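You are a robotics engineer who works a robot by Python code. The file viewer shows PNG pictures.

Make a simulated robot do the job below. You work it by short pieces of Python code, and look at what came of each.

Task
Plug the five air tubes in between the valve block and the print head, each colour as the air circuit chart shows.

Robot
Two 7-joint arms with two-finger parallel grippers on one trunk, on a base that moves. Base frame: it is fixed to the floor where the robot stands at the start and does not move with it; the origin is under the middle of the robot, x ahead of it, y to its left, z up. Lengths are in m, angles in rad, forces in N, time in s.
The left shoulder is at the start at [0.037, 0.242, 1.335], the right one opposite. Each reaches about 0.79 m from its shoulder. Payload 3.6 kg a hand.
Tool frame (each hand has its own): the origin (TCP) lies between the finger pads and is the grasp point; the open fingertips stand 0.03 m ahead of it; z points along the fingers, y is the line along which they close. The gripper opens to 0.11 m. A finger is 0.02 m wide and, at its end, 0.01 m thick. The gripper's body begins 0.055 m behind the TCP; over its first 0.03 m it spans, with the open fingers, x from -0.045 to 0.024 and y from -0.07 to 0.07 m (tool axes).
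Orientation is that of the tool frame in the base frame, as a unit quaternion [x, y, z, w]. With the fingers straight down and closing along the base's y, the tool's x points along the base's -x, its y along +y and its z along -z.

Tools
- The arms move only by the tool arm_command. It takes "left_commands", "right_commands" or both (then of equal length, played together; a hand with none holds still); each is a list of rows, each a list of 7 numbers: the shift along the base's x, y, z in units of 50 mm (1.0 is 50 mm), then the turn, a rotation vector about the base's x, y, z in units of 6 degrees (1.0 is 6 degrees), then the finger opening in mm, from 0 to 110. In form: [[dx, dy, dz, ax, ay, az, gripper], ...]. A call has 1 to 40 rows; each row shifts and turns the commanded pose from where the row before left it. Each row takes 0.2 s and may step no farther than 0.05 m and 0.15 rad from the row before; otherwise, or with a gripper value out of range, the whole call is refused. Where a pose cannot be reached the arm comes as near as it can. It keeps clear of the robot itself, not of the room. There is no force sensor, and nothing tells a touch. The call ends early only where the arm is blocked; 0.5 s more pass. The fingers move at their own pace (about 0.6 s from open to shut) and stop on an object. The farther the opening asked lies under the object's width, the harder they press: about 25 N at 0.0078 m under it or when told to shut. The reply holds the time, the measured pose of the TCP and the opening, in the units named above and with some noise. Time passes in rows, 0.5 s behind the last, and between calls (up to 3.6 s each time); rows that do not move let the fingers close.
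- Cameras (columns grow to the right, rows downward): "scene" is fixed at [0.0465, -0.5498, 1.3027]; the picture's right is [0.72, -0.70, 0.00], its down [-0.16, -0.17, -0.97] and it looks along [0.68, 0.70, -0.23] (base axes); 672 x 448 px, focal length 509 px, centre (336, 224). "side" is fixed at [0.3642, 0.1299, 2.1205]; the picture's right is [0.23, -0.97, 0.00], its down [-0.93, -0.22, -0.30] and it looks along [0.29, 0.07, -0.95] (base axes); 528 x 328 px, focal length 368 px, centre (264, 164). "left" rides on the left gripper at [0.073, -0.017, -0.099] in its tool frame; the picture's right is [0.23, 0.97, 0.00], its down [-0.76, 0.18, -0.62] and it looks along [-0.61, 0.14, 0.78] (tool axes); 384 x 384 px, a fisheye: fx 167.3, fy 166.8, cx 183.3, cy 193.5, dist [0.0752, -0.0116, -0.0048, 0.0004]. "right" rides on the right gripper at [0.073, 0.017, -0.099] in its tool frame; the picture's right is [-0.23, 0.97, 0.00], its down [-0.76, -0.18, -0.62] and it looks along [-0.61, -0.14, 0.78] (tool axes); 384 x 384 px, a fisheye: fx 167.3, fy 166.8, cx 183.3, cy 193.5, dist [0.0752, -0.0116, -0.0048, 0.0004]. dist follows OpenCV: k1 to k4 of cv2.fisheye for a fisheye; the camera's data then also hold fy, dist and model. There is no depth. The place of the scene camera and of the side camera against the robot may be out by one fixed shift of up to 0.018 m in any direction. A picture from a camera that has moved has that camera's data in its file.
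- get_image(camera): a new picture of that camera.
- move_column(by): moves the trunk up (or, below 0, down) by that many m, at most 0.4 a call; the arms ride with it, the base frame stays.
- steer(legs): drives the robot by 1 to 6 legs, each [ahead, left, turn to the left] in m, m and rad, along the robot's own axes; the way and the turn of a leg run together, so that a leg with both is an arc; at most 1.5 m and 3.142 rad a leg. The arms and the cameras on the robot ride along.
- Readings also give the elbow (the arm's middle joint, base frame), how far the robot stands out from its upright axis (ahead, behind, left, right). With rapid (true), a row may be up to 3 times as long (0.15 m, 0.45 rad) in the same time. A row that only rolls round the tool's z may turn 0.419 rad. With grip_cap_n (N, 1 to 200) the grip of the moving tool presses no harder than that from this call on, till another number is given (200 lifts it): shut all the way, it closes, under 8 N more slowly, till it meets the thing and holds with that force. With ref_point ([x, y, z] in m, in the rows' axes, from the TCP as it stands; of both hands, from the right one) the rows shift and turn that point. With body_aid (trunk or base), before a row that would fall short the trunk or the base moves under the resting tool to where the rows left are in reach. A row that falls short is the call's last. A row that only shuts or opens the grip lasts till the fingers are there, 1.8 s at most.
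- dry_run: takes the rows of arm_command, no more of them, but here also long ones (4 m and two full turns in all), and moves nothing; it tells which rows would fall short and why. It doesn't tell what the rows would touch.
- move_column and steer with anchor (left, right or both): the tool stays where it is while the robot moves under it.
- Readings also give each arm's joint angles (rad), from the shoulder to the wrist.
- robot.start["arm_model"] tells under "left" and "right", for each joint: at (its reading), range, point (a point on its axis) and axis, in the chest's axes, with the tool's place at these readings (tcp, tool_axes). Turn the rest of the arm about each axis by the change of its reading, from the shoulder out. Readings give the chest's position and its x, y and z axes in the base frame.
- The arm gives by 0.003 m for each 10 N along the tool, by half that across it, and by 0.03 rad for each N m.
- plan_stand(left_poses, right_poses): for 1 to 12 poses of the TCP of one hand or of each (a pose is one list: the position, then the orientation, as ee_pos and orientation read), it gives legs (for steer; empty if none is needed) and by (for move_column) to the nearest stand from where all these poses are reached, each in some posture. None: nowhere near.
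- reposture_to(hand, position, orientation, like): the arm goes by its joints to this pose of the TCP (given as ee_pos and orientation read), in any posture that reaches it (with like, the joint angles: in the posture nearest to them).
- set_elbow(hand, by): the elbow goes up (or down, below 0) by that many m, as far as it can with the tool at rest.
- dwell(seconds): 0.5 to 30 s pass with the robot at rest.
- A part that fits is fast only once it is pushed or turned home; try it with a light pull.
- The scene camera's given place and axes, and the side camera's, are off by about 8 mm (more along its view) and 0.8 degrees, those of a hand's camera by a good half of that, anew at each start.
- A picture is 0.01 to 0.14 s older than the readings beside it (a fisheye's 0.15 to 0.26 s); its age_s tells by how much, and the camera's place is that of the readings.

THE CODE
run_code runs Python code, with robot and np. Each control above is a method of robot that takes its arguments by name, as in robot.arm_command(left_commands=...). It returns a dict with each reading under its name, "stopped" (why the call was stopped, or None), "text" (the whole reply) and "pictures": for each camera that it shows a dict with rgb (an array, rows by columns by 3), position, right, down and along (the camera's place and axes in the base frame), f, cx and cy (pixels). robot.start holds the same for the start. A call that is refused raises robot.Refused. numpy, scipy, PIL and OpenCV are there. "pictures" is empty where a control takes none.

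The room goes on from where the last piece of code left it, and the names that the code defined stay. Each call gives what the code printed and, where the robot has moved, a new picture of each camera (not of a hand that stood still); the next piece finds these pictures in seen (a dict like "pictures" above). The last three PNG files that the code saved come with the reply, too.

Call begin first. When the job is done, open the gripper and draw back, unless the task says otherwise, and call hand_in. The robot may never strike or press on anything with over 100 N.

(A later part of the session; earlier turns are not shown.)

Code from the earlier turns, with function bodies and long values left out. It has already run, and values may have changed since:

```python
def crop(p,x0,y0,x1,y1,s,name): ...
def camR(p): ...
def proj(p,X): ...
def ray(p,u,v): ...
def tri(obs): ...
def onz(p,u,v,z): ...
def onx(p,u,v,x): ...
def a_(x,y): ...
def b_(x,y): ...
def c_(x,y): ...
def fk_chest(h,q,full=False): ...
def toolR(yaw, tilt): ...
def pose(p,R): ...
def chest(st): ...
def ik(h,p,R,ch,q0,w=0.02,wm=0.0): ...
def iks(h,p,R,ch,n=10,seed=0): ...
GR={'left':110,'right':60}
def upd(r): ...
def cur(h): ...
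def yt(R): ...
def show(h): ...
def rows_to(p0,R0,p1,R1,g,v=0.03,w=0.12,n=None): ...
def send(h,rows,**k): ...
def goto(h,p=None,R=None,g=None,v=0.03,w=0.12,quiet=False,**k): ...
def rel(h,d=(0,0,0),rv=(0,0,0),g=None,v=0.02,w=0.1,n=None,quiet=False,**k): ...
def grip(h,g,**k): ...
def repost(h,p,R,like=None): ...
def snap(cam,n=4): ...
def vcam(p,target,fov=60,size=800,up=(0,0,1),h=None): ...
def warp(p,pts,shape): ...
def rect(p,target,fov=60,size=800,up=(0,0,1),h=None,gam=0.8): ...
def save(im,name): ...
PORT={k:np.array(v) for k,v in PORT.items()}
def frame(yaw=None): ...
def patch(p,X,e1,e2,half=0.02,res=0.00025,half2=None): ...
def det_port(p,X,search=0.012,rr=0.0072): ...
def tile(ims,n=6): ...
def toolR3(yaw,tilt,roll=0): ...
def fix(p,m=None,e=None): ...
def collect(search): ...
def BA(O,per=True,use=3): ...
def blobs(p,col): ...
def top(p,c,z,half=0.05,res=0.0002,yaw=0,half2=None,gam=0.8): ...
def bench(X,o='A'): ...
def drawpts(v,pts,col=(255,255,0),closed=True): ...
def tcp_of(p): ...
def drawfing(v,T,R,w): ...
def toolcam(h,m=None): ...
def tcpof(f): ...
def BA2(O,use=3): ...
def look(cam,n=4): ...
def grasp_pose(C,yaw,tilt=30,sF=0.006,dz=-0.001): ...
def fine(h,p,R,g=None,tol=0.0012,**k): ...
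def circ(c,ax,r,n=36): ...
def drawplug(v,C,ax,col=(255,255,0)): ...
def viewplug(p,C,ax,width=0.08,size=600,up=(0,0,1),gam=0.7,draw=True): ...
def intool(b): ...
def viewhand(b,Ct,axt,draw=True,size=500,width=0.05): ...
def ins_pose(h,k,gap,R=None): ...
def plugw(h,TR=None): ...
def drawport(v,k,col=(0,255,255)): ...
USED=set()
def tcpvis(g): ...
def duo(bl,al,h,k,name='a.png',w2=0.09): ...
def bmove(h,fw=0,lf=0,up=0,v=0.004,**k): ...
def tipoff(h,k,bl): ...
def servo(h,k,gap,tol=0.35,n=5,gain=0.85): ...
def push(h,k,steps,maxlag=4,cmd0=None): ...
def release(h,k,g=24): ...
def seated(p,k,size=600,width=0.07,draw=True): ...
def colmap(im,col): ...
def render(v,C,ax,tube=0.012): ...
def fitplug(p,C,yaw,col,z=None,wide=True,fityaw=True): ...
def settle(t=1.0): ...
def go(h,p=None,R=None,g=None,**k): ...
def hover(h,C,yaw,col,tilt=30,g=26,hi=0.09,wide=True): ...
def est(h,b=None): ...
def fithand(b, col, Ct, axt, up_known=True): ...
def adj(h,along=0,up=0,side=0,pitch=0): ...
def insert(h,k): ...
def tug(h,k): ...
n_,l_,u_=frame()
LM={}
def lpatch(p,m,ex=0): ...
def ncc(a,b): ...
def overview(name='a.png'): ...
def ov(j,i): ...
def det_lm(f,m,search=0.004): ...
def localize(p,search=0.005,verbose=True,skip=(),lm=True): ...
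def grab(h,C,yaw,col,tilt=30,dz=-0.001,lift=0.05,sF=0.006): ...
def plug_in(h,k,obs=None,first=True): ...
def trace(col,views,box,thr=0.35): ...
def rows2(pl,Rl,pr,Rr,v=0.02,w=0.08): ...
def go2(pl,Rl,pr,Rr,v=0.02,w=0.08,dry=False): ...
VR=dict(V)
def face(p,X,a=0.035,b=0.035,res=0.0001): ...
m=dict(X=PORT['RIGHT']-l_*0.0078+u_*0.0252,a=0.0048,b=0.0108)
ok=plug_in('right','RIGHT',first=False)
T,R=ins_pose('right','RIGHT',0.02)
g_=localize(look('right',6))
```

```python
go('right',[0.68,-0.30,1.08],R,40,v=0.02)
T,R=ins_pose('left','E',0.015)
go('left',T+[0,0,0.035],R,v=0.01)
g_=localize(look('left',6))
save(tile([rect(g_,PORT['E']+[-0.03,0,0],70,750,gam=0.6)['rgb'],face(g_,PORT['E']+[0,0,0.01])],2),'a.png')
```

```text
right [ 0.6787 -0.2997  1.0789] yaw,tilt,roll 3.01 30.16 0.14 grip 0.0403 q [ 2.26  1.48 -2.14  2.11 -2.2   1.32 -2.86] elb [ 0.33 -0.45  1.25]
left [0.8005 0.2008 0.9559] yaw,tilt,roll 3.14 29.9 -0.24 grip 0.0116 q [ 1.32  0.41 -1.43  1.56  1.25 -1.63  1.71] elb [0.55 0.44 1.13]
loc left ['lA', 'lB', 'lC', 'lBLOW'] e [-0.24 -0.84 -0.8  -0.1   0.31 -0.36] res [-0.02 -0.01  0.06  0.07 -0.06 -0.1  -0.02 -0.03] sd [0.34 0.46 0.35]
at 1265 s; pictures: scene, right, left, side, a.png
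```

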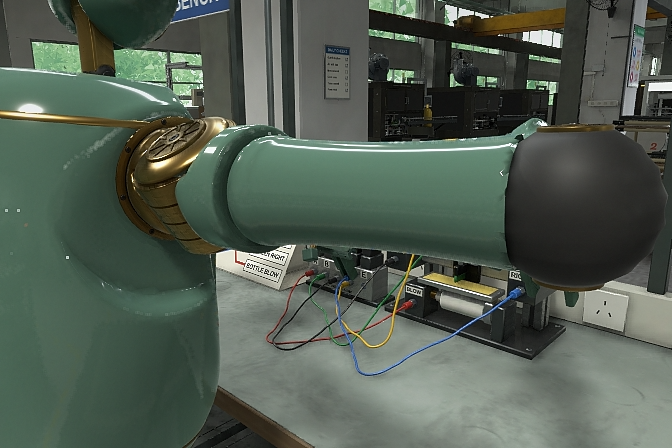

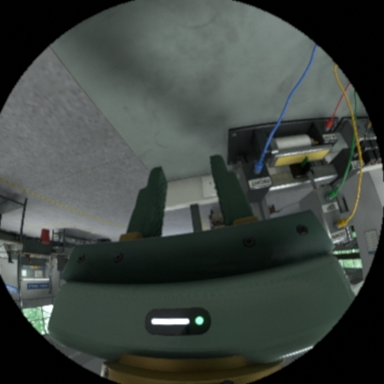

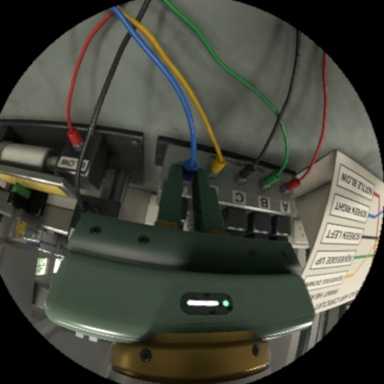

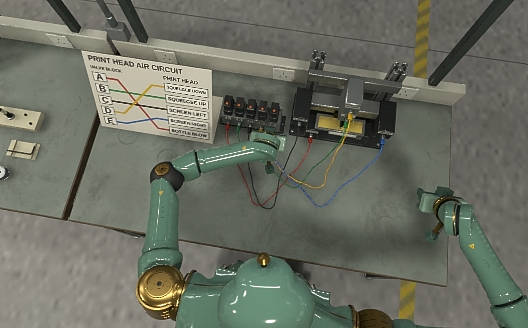

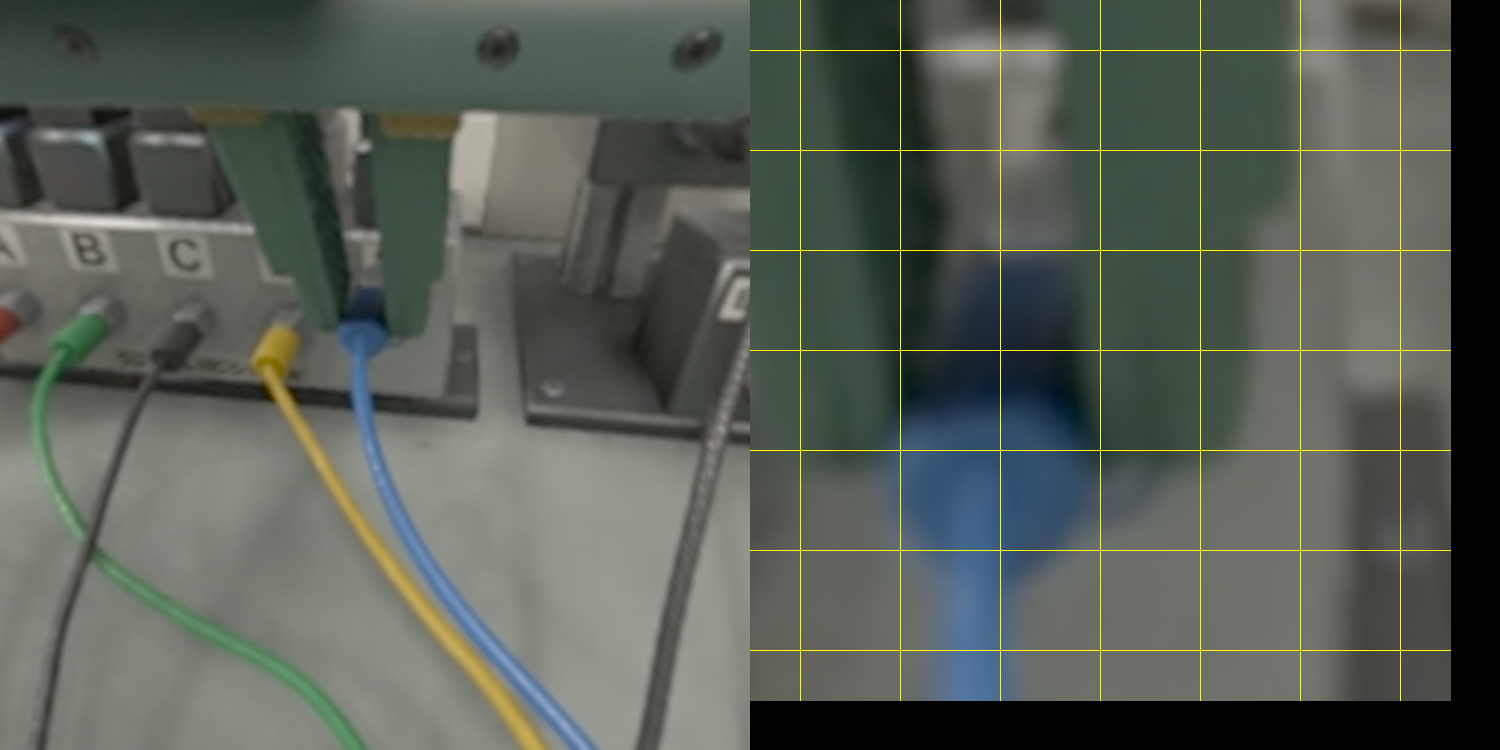

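```python
T,R=ins_pose('left','E',0.012)
go('left',T,R,v=0.006)
USED.add('E')
bl=servo('left','E',5,tol=0.5,n=4,gain=0.7)
g_=localize(look('left',6));duo(g_,None,'left','E')
save(tile([rect(g_,PORT['E']+[-0.03,0,0],70,750,gam=0.6)['rgb'],face(g_,PORT['E']+[0,0,0.01])],2),'b.png')
```

```text
left [0.8016 0.1995 0.925 ] yaw,tilt,roll 3.26 30.27 0.19 grip 0.0116 q [ 1.27  0.39 -1.44  1.5   1.16 -1.56  1.68] elb [0.55 0.43 1.12]
 tip [-12.06  -1.47   3.43] ['lA', 'lB', 'lC']
 tip [-6.65  0.93  0.68] ['lA', 'lB', 'lC']
 tip [-5.75 -0.19 -0.16] ['lA', 'lB', 'lC']
loc left ['lA', 'lB', 'lC'] e [ 0.06  0.24  0.29  0.22 -0.11 -0.03] res [-0.09  0.03  0.07  0.07  0.02 -0.07] sd [0.72 0.61 0.41]
tip in port frame mm [-5.73 -0.21 -0.17] axis [0.06 0.27]
at 1277 s; pictures: scene, left, side, a.png, b.png
```

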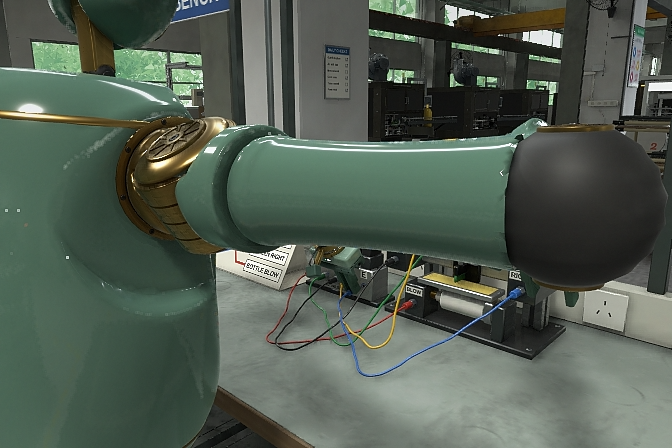

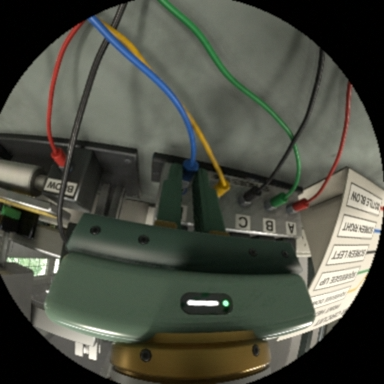

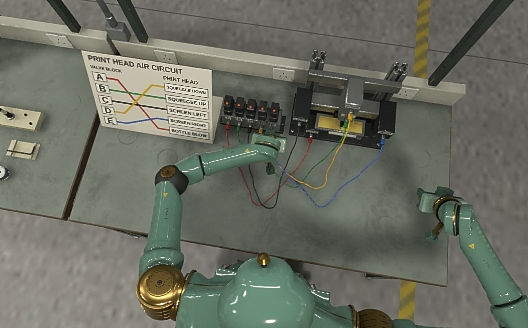

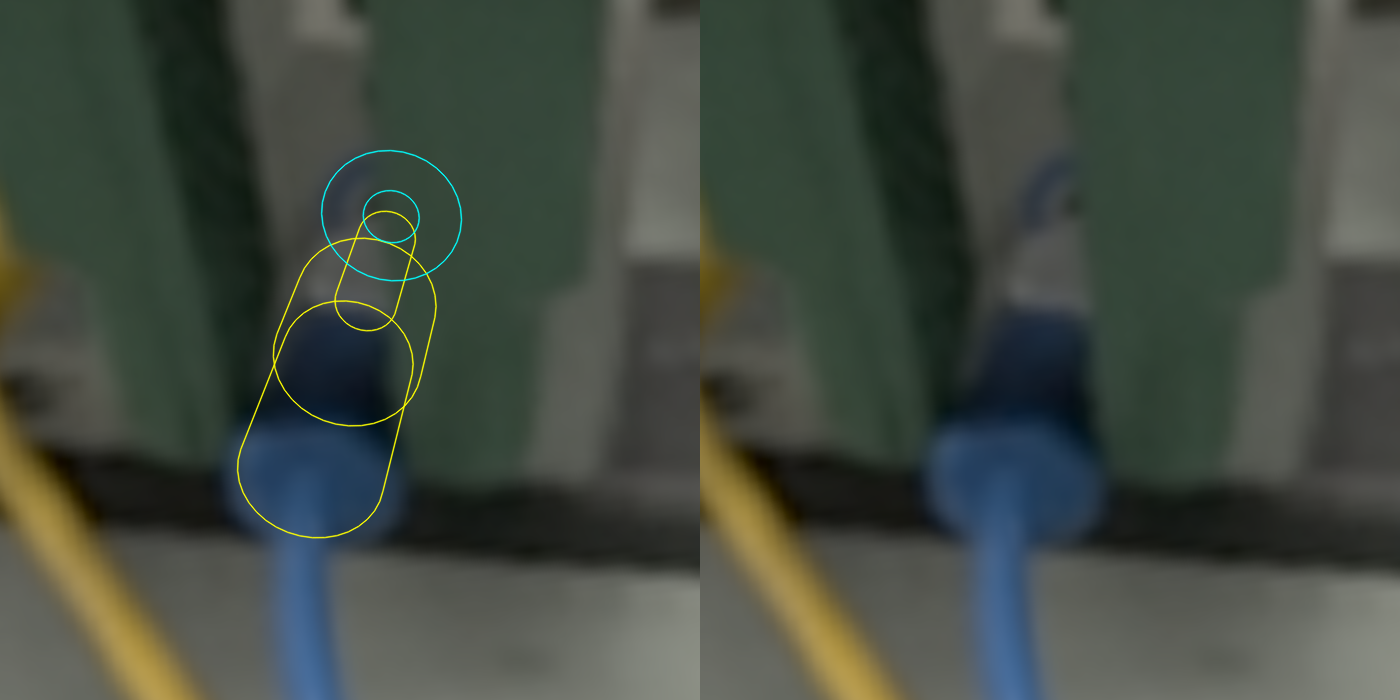

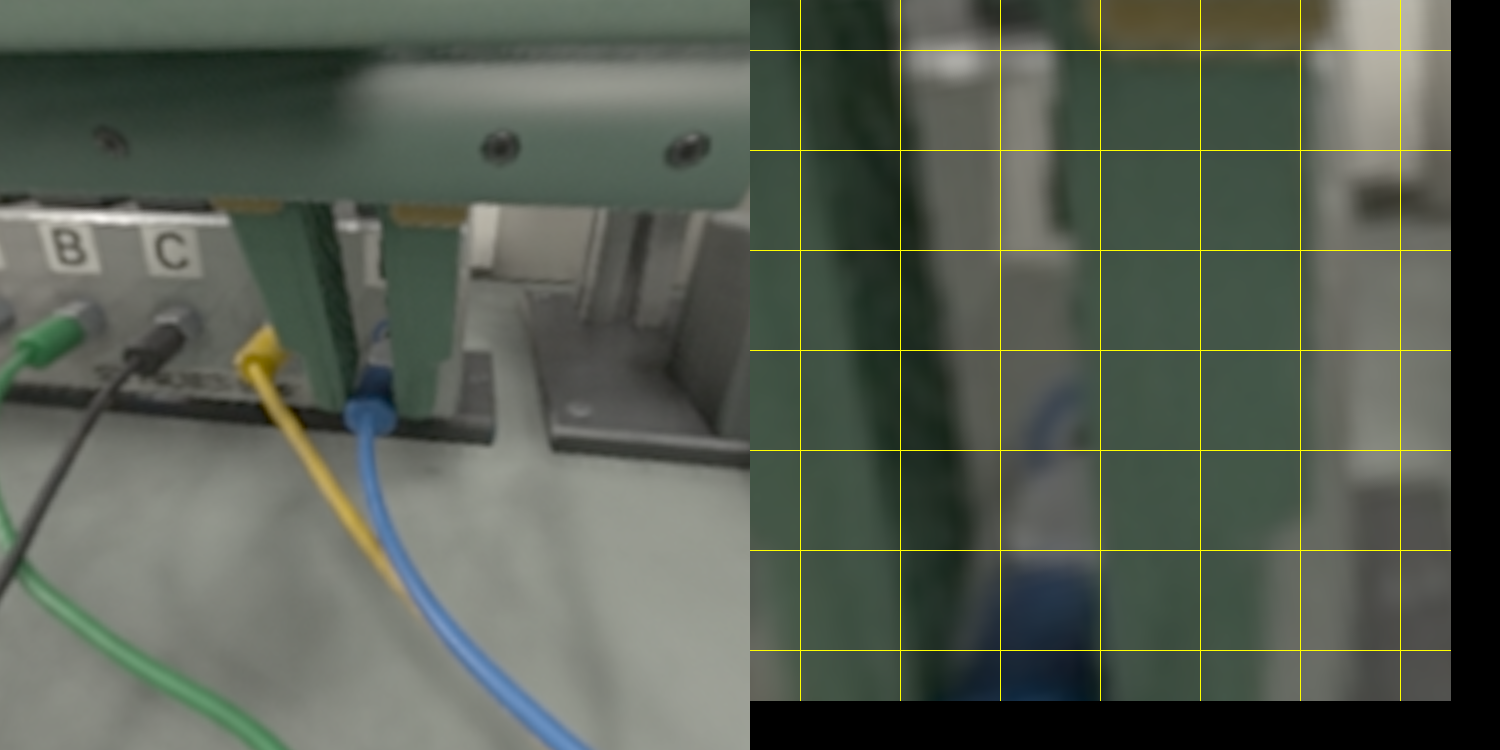

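```python
ok=plug_in('left','E',first=False);print(ok)
```

```text
tip [-5.73 -0.2  -0.14] ['lA', 'lB', 'lC']
 tip [-4.46 -0.56 -0.88] ['lA', 'lB', 'lC']
 tip [-2.21  0.71 -0.54] ['lA', 'lB', 'lC']
 tip [-3.35 -0.7   0.19] ['lA', 'lB', 'lC']
 tip [-3.37 -0.69  0.19] ['lA', 'lB', 'lC']
 tip [-3.13  0.03 -0.36] ['lA', 'lB', 'lC']
cmd -0.1 tip [1.36 0.94 0.49] lag -1.4 ytr [ 3.06 30.35  0.19] w 0.0125 3
cmd 2.9 tip [ 2.02  0.72 -0.13] lag 0.9 ytr [ 2.86 29.96  0.11] w 0.0125 3
cmd 5.9 tip [ 5.05  0.54 -0.25] lag 0.9 ytr [ 2.87 29.82  0.21] w 0.0125 3
cmd 8.9 tip [ 9.34  1.14 -0.15] lag -0.4 ytr [ 2.7  29.81 -0.08] w 0.0125 3
cmd 11.9 tip [10.2   0.71 -0.24] lag 1.7 ytr [ 2.9  29.6   0.12] w 0.0125 3
cmd 14.9 tip [11.51  0.94 -0.27] lag 3.4 ytr [ 2.94 29.65  0.13] w 0.0125 3
cmd 17.9 tip [14.62  0.32  0.02] lag 3.3 ytr [ 2.87 29.58  0.14] w 0.0125 3
cmd 19.9 tip [15.11  0.17  0.14] lag 4.8 ytr [ 2.83 29.4   0.02] w 0.0125 3
cmd 21.9 tip [15.25  0.12 -0.05] lag 6.7 ytr [ 2.83 28.94  0.09] w 0.0125 3
cmd 23.9 tip [16.84  0.05 -0.18] lag 7.1 ytr [ 2.8  28.74  0.2 ] w 0.0122 3
cmd 25.9 tip [17.44  0.12 -0.15] lag 8.5 ytr [ 2.77 28.82  0.13] w 0.0122 3
home
home 17.44 pulled 17.51 pushed 17.48 eased 17.42
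tip in port frame mm [17.42  0.33  0.32] axis [-0.26 -0.24]
True
at 1314 s; pictures: scene, left, side, b.png, a.png
```

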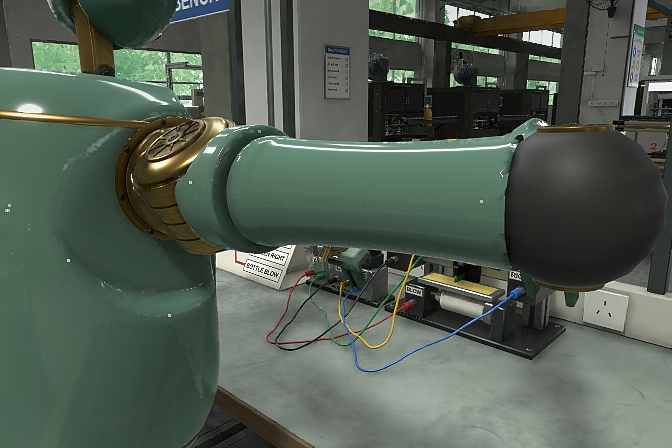

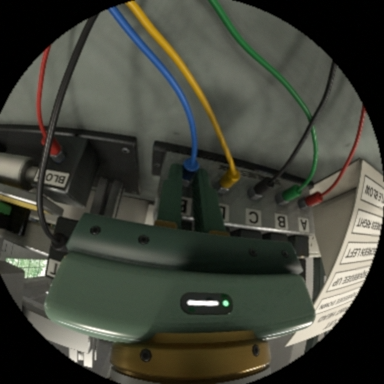

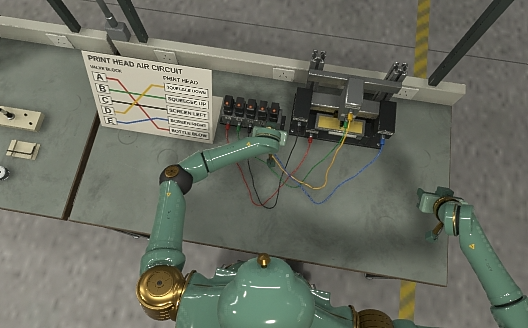

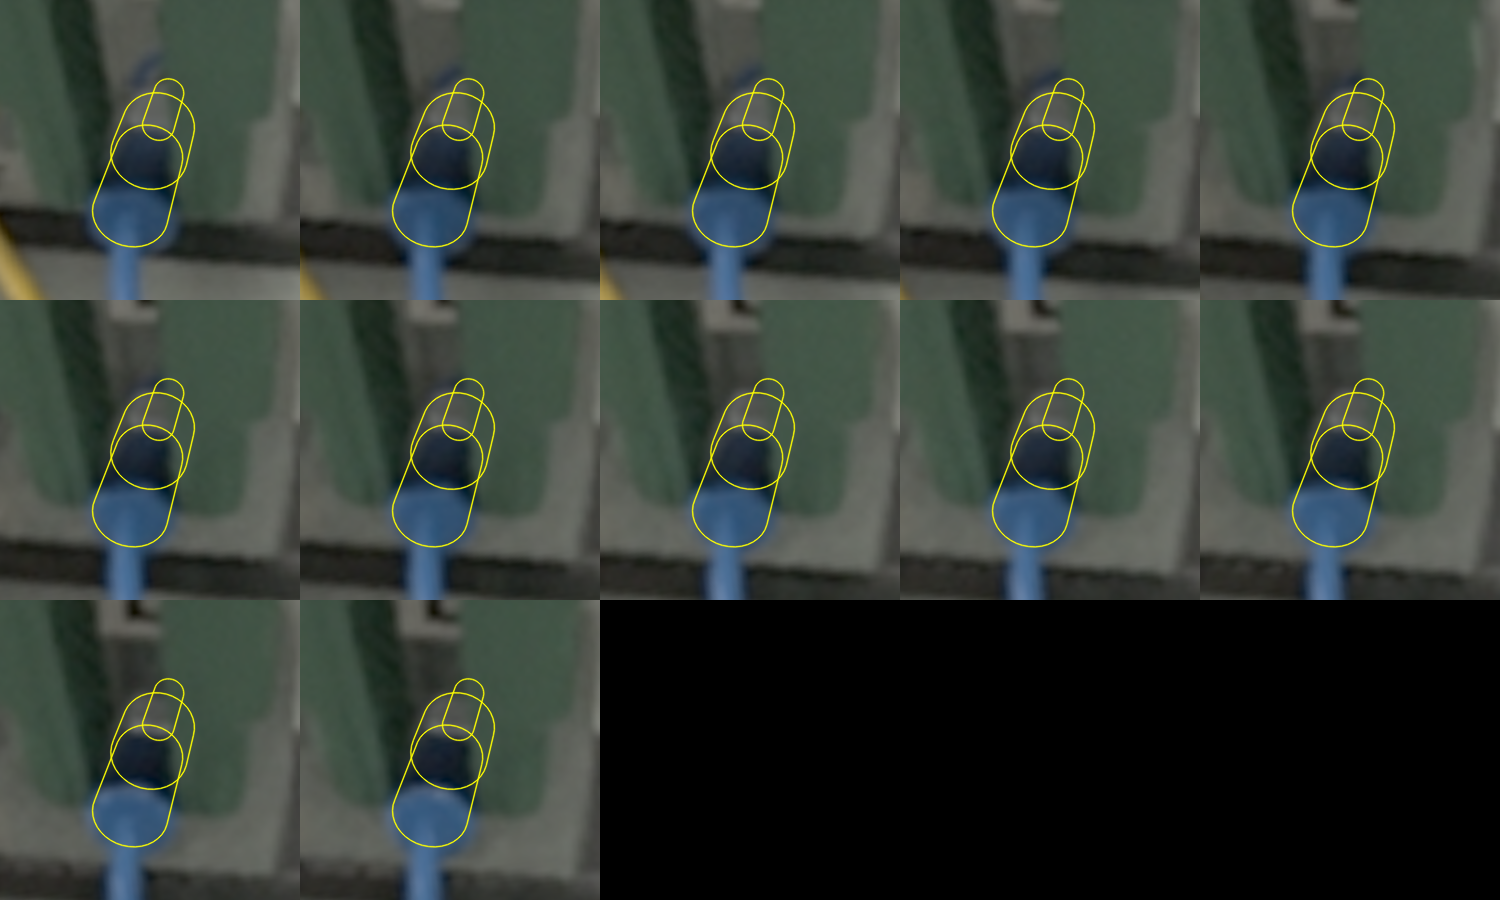

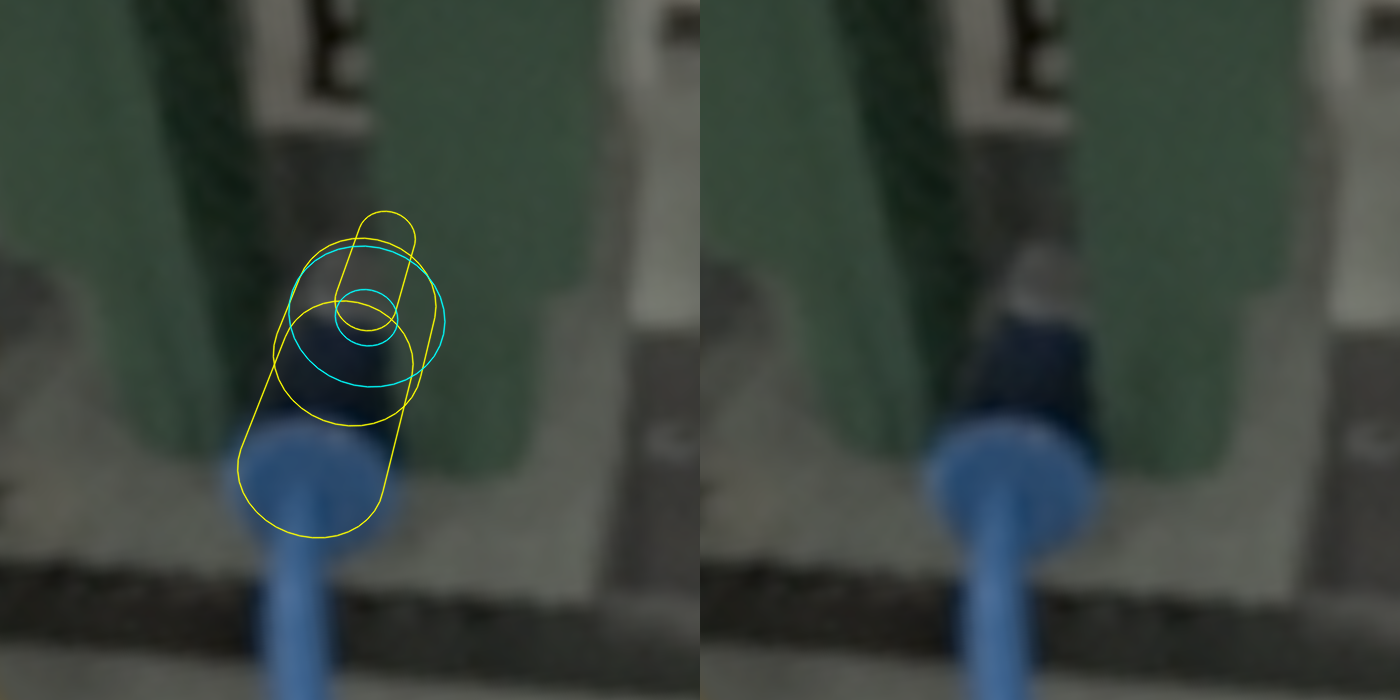

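```python
release('left','E')
go('left',[0.775,0.285,1.01],toolR(3,30),60,v=0.015)
g_=localize(look('left',8))
save(tile([seated(g_,k,300,0.06,draw=d) for d in(True,False) for k in 'ABCDE'],5),'a.png')
save(rect(g_,PORT['C']+[-0.02,0,0],80,1000,gam=0.6)['rgb'],'b.png')
```

```text
left [0.776  0.2842 1.0119] yaw,tilt,roll 2.84 29.8 -0.04 grip 0.0603 q [ 1.39  0.69 -1.36  1.82  1.41 -1.71  1.67] elb [0.52 0.52 1.16]
loc left ['lA', 'lB', 'lC', 'lD', 'lLEFT'] e [-0.43  0.82  0.2   0.84 -0.03 -0.05] res [ 0.    0.28 -0.02 -0.05  0.13 -0.03 -0.01 -0.03 -0.05 -0.05] sd [0.42 0.43 0.4 ]
at 1324 s; pictures: scene, left, side, a.png, b.png
```

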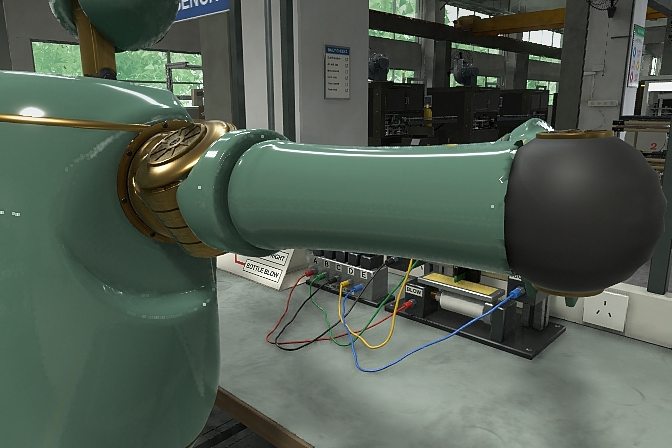

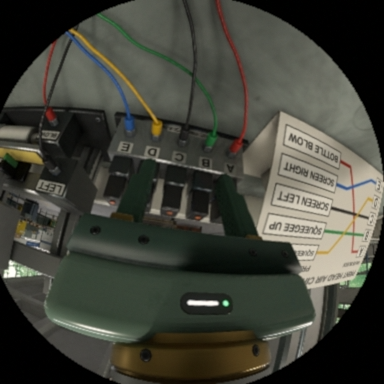

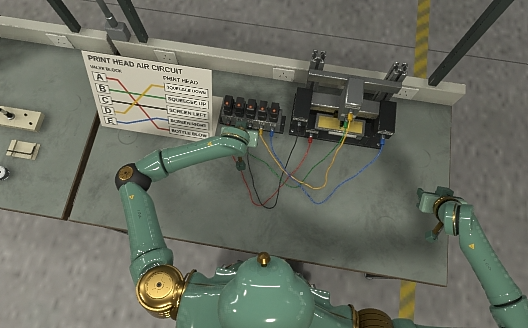

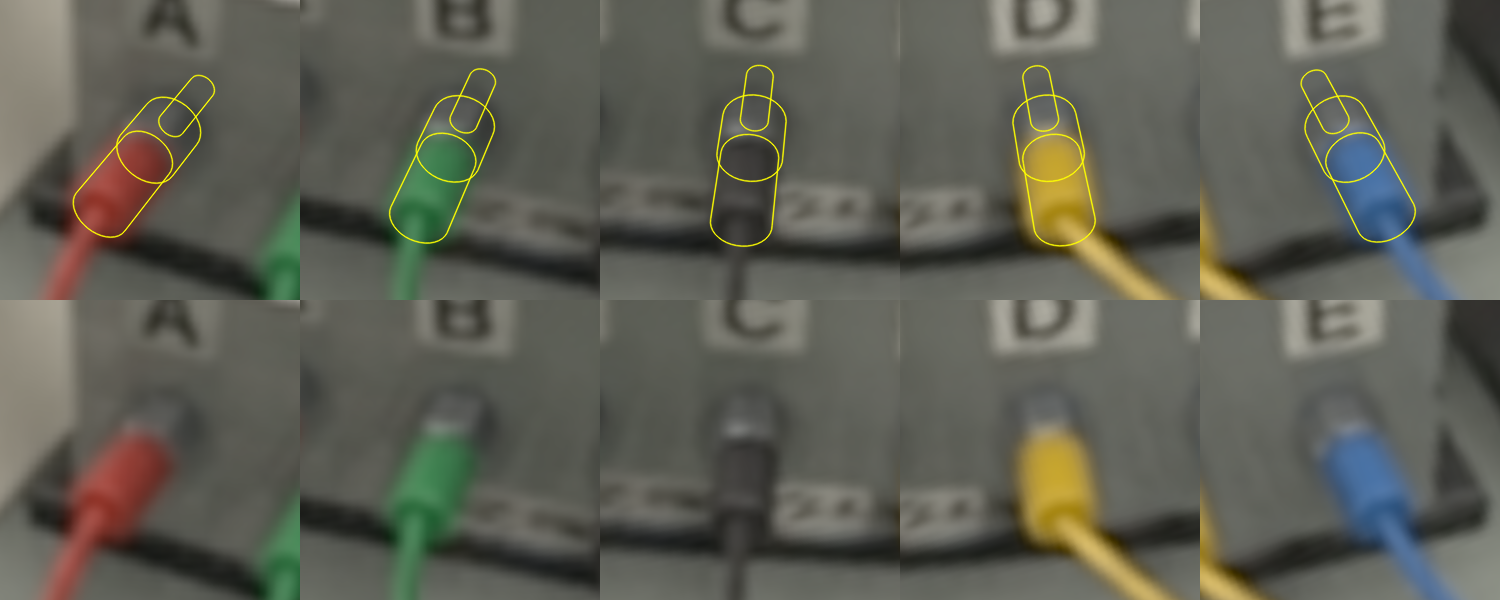

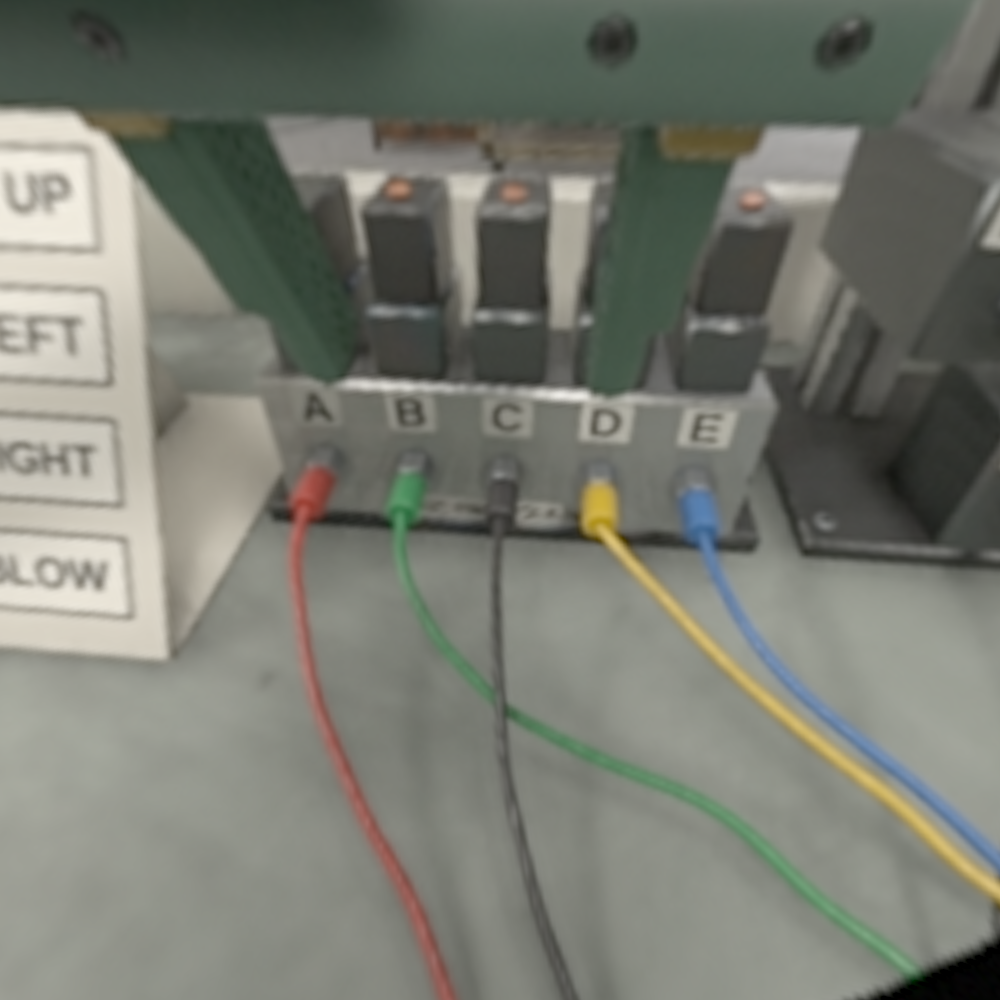

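```python
go('left',[0.765,0.21,1.05],toolR(0,30),60,v=0.015)
gl=localize(look('left',8))
go('right',[0.76,-0.17,1.17],toolR(0,30),60,v=0.015)
gr=localize(look('right',8))
it=[(gl,'BLOW'),(gl,'LEFT'),(gr,'UP'),(gr,'DOWN'),(gr,'RIGHT')]
save(tile([seated(g,k,300,0.06,draw=d) for d in(True,False) for g,k in it],5),'a.png')
```

```text
left [0.7659 0.2099 1.0495] yaw,tilt,roll 0.14 29.91 0.08 grip 0.0603 q [ 1.49  0.51 -1.38  1.8   1.53 -1.86  1.83] elb [0.56 0.47 1.18]
loc left ['lA', 'lB', 'lC', 'lD', 'lLEFT', 'lBLOW'] e [ 0.09 -0.31 -0.17  0.56  0.01 -0.48] res [-0.03  0.29  0.03  0.11 -0.04 -0.11 -0.02 -0.15 -0.03 -0.06  0.05  0.02] sd [0.43 0.46 0.41]
right [ 0.7586 -0.1704  1.1694] yaw,tilt,roll 0.39 30.13 0.13 grip 0.0599 q [ 2.29  0.94 -2.    1.9  -2.05  1.43 -2.59] elb [ 0.46 -0.38  1.34]
loc right ['lRIGHT'] e [ 0.46  0.13  0.51  0.05 -0.46  0.07] res [0.03 0.07] sd [0.95 0.56 0.91]
at 1340 s; pictures: scene, right, left, side, a.png
```

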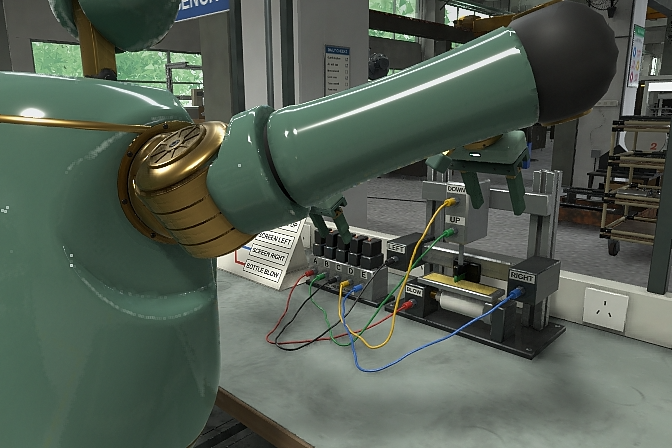

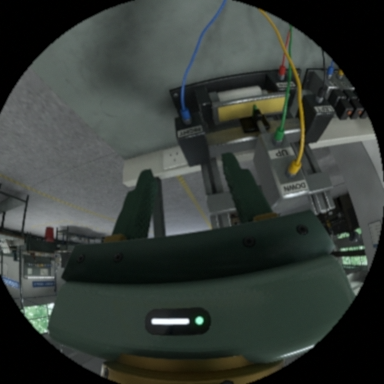

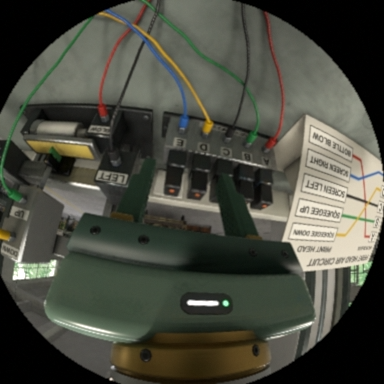

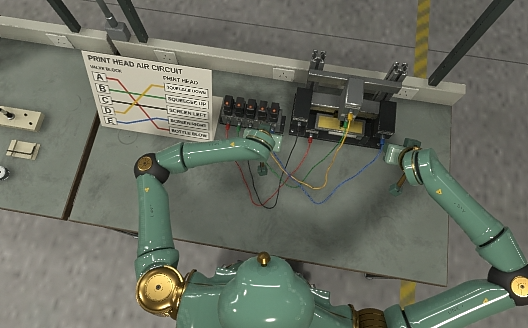

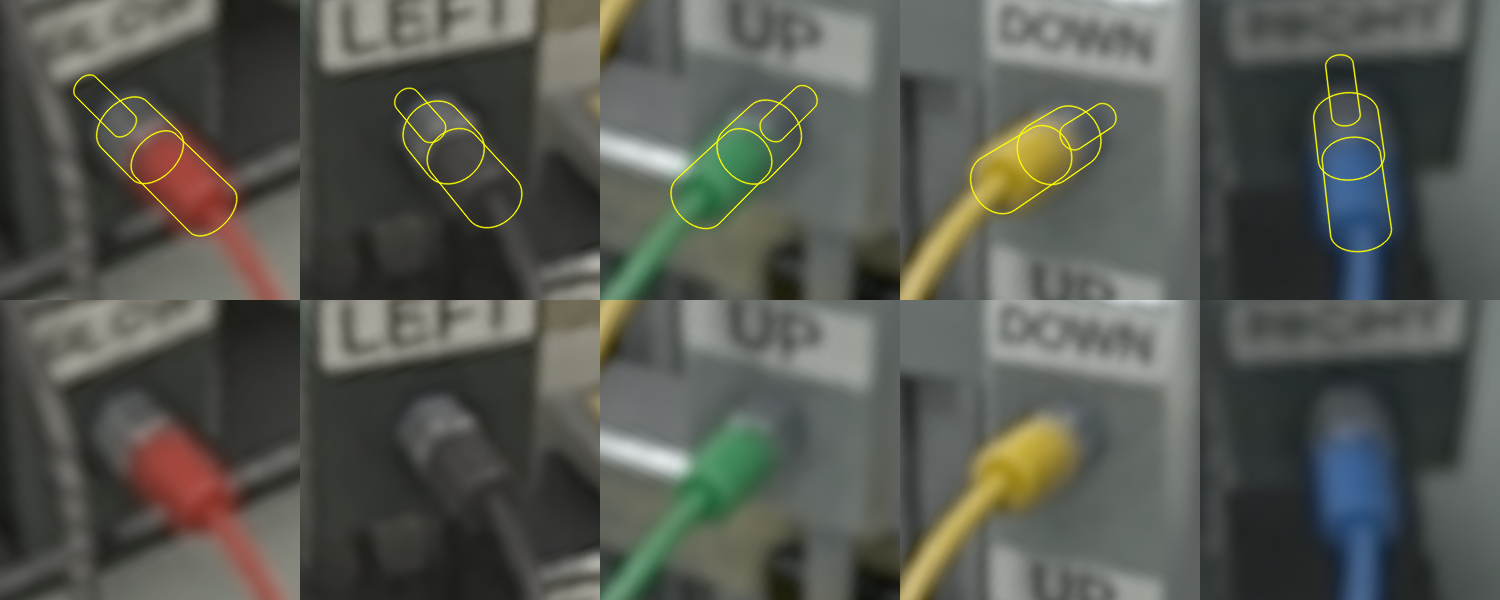

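```python
GR['left']=80;GR['right']=80
go2([0.66,0.36,1.15],toolR(3,30),[0.66,-0.22,1.19],toolR(0,30),v=0.02)
r=upd(robot.steer(legs=[[-0.15,0,0],[0,0.3,0]]));print(r['stopped']);settle(1.0)
upd(robot.dwell(seconds=3))
gl=look('left',6);gr=look('right',6)
save(tile([rect(gl,np.array([0.82,0.61,0.98]),75,750,gam=0.7)['rgb'],rect(gr,np.array([0.80,0.10,0.95]),100,750,gam=0.7)['rgb']],2),'a.png')
overview('b.png');show('left');show('right')
```

```text
None
left [0.659  0.3592 1.151 ] yaw,tilt,roll 3.09 30.16 -0.0 grip 0.0803 q [ 1.71  1.08 -1.27  2.29  1.96 -2.    1.86] elb [0.44 0.61 1.24]
right [ 0.6577 -0.2194  1.1888] yaw,tilt,roll -0.06 30.02 -0.22 grip 0.08 q [ 2.5   1.27 -2.03  2.22 -2.11  1.66 -2.7 ] elb [ 0.37 -0.43  1.31]
None
left [0.5107 0.6516 1.1505] yaw,tilt,roll 2.76 30.05 0.09 grip 0.0803 q [ 1.71  1.08 -1.27  2.29  1.96 -2.    1.86] elb [0.29 0.9  1.24]
right [0.5065 0.0733 1.1896] yaw,tilt,roll -0.17 30.13 -0.19 grip 0.08 q [ 2.5   1.27 -2.03  2.22 -2.11  1.66 -2.7 ] elb [ 0.22 -0.14  1.31]
at 1359 s; pictures: scene, right, left, side, a.png, b.png
```

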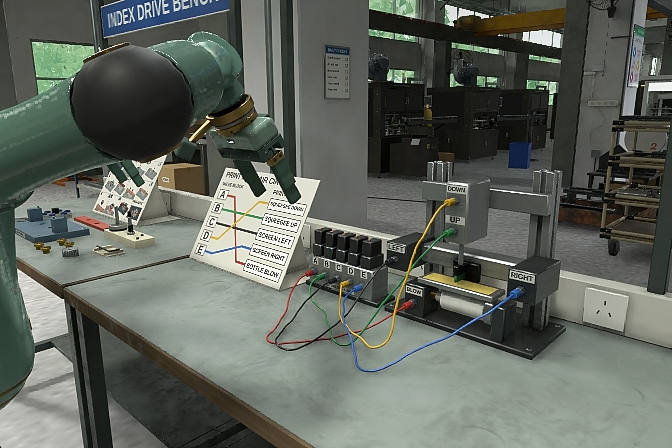

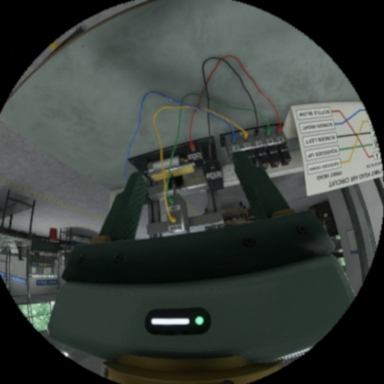

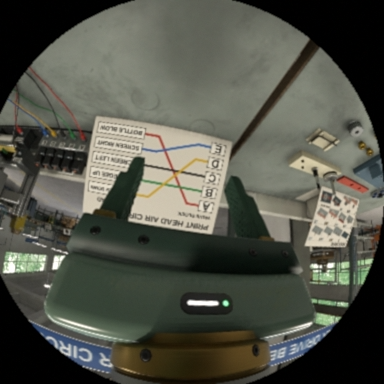

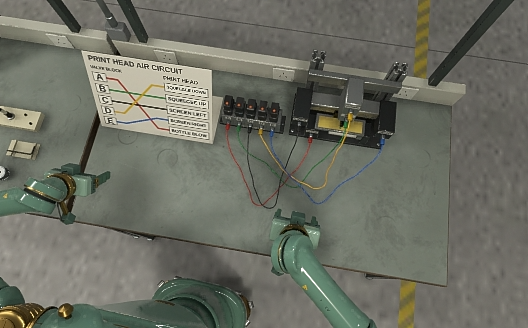

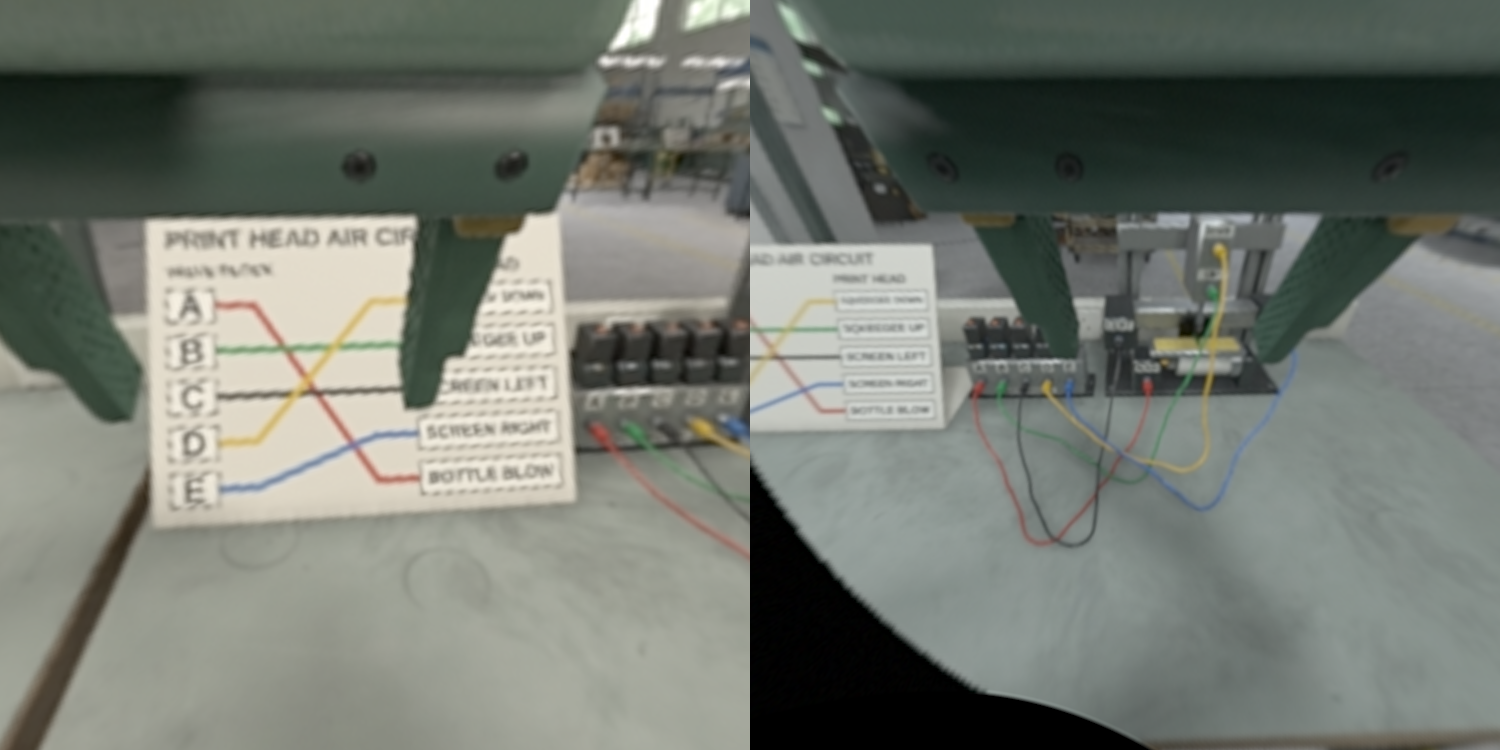

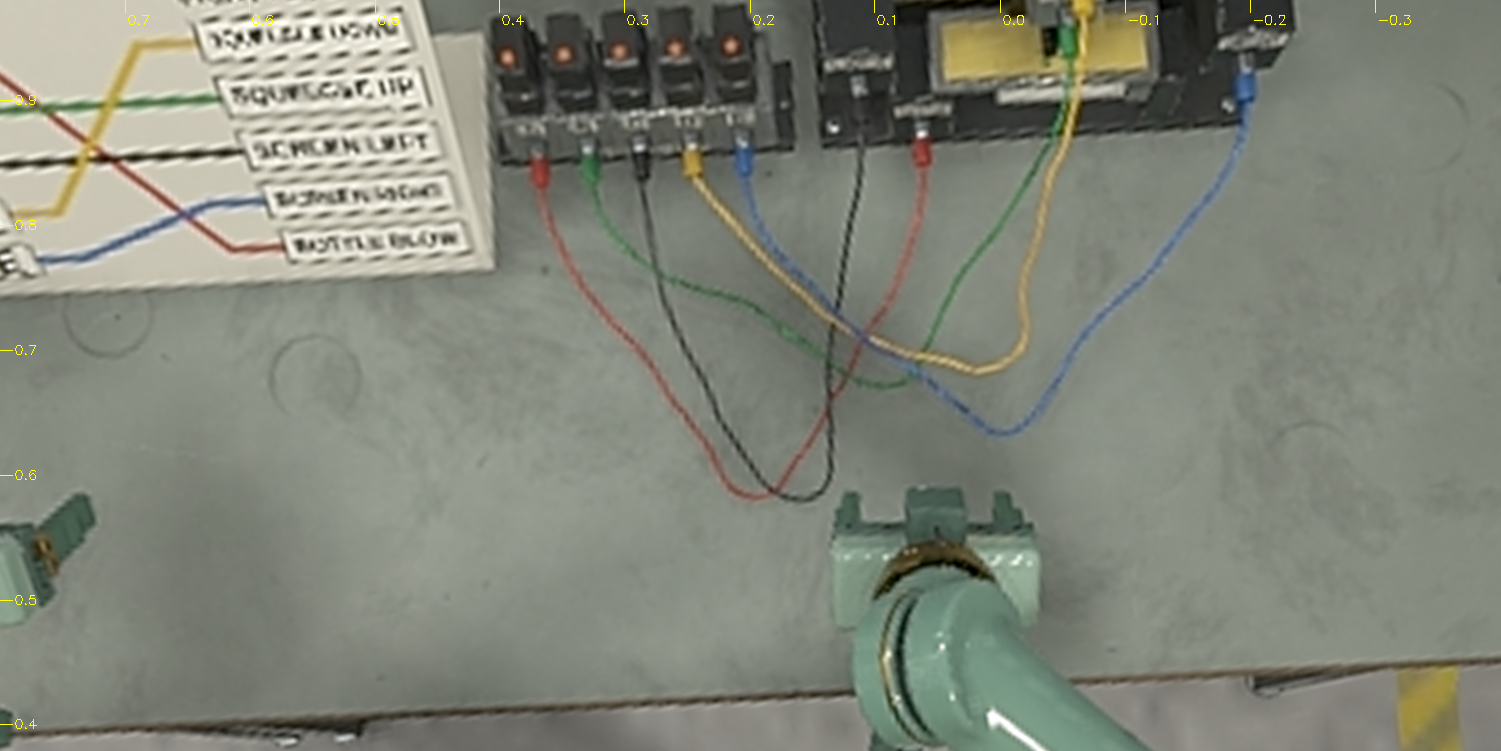

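Request:
hand_in()

```text
Handed in.
```

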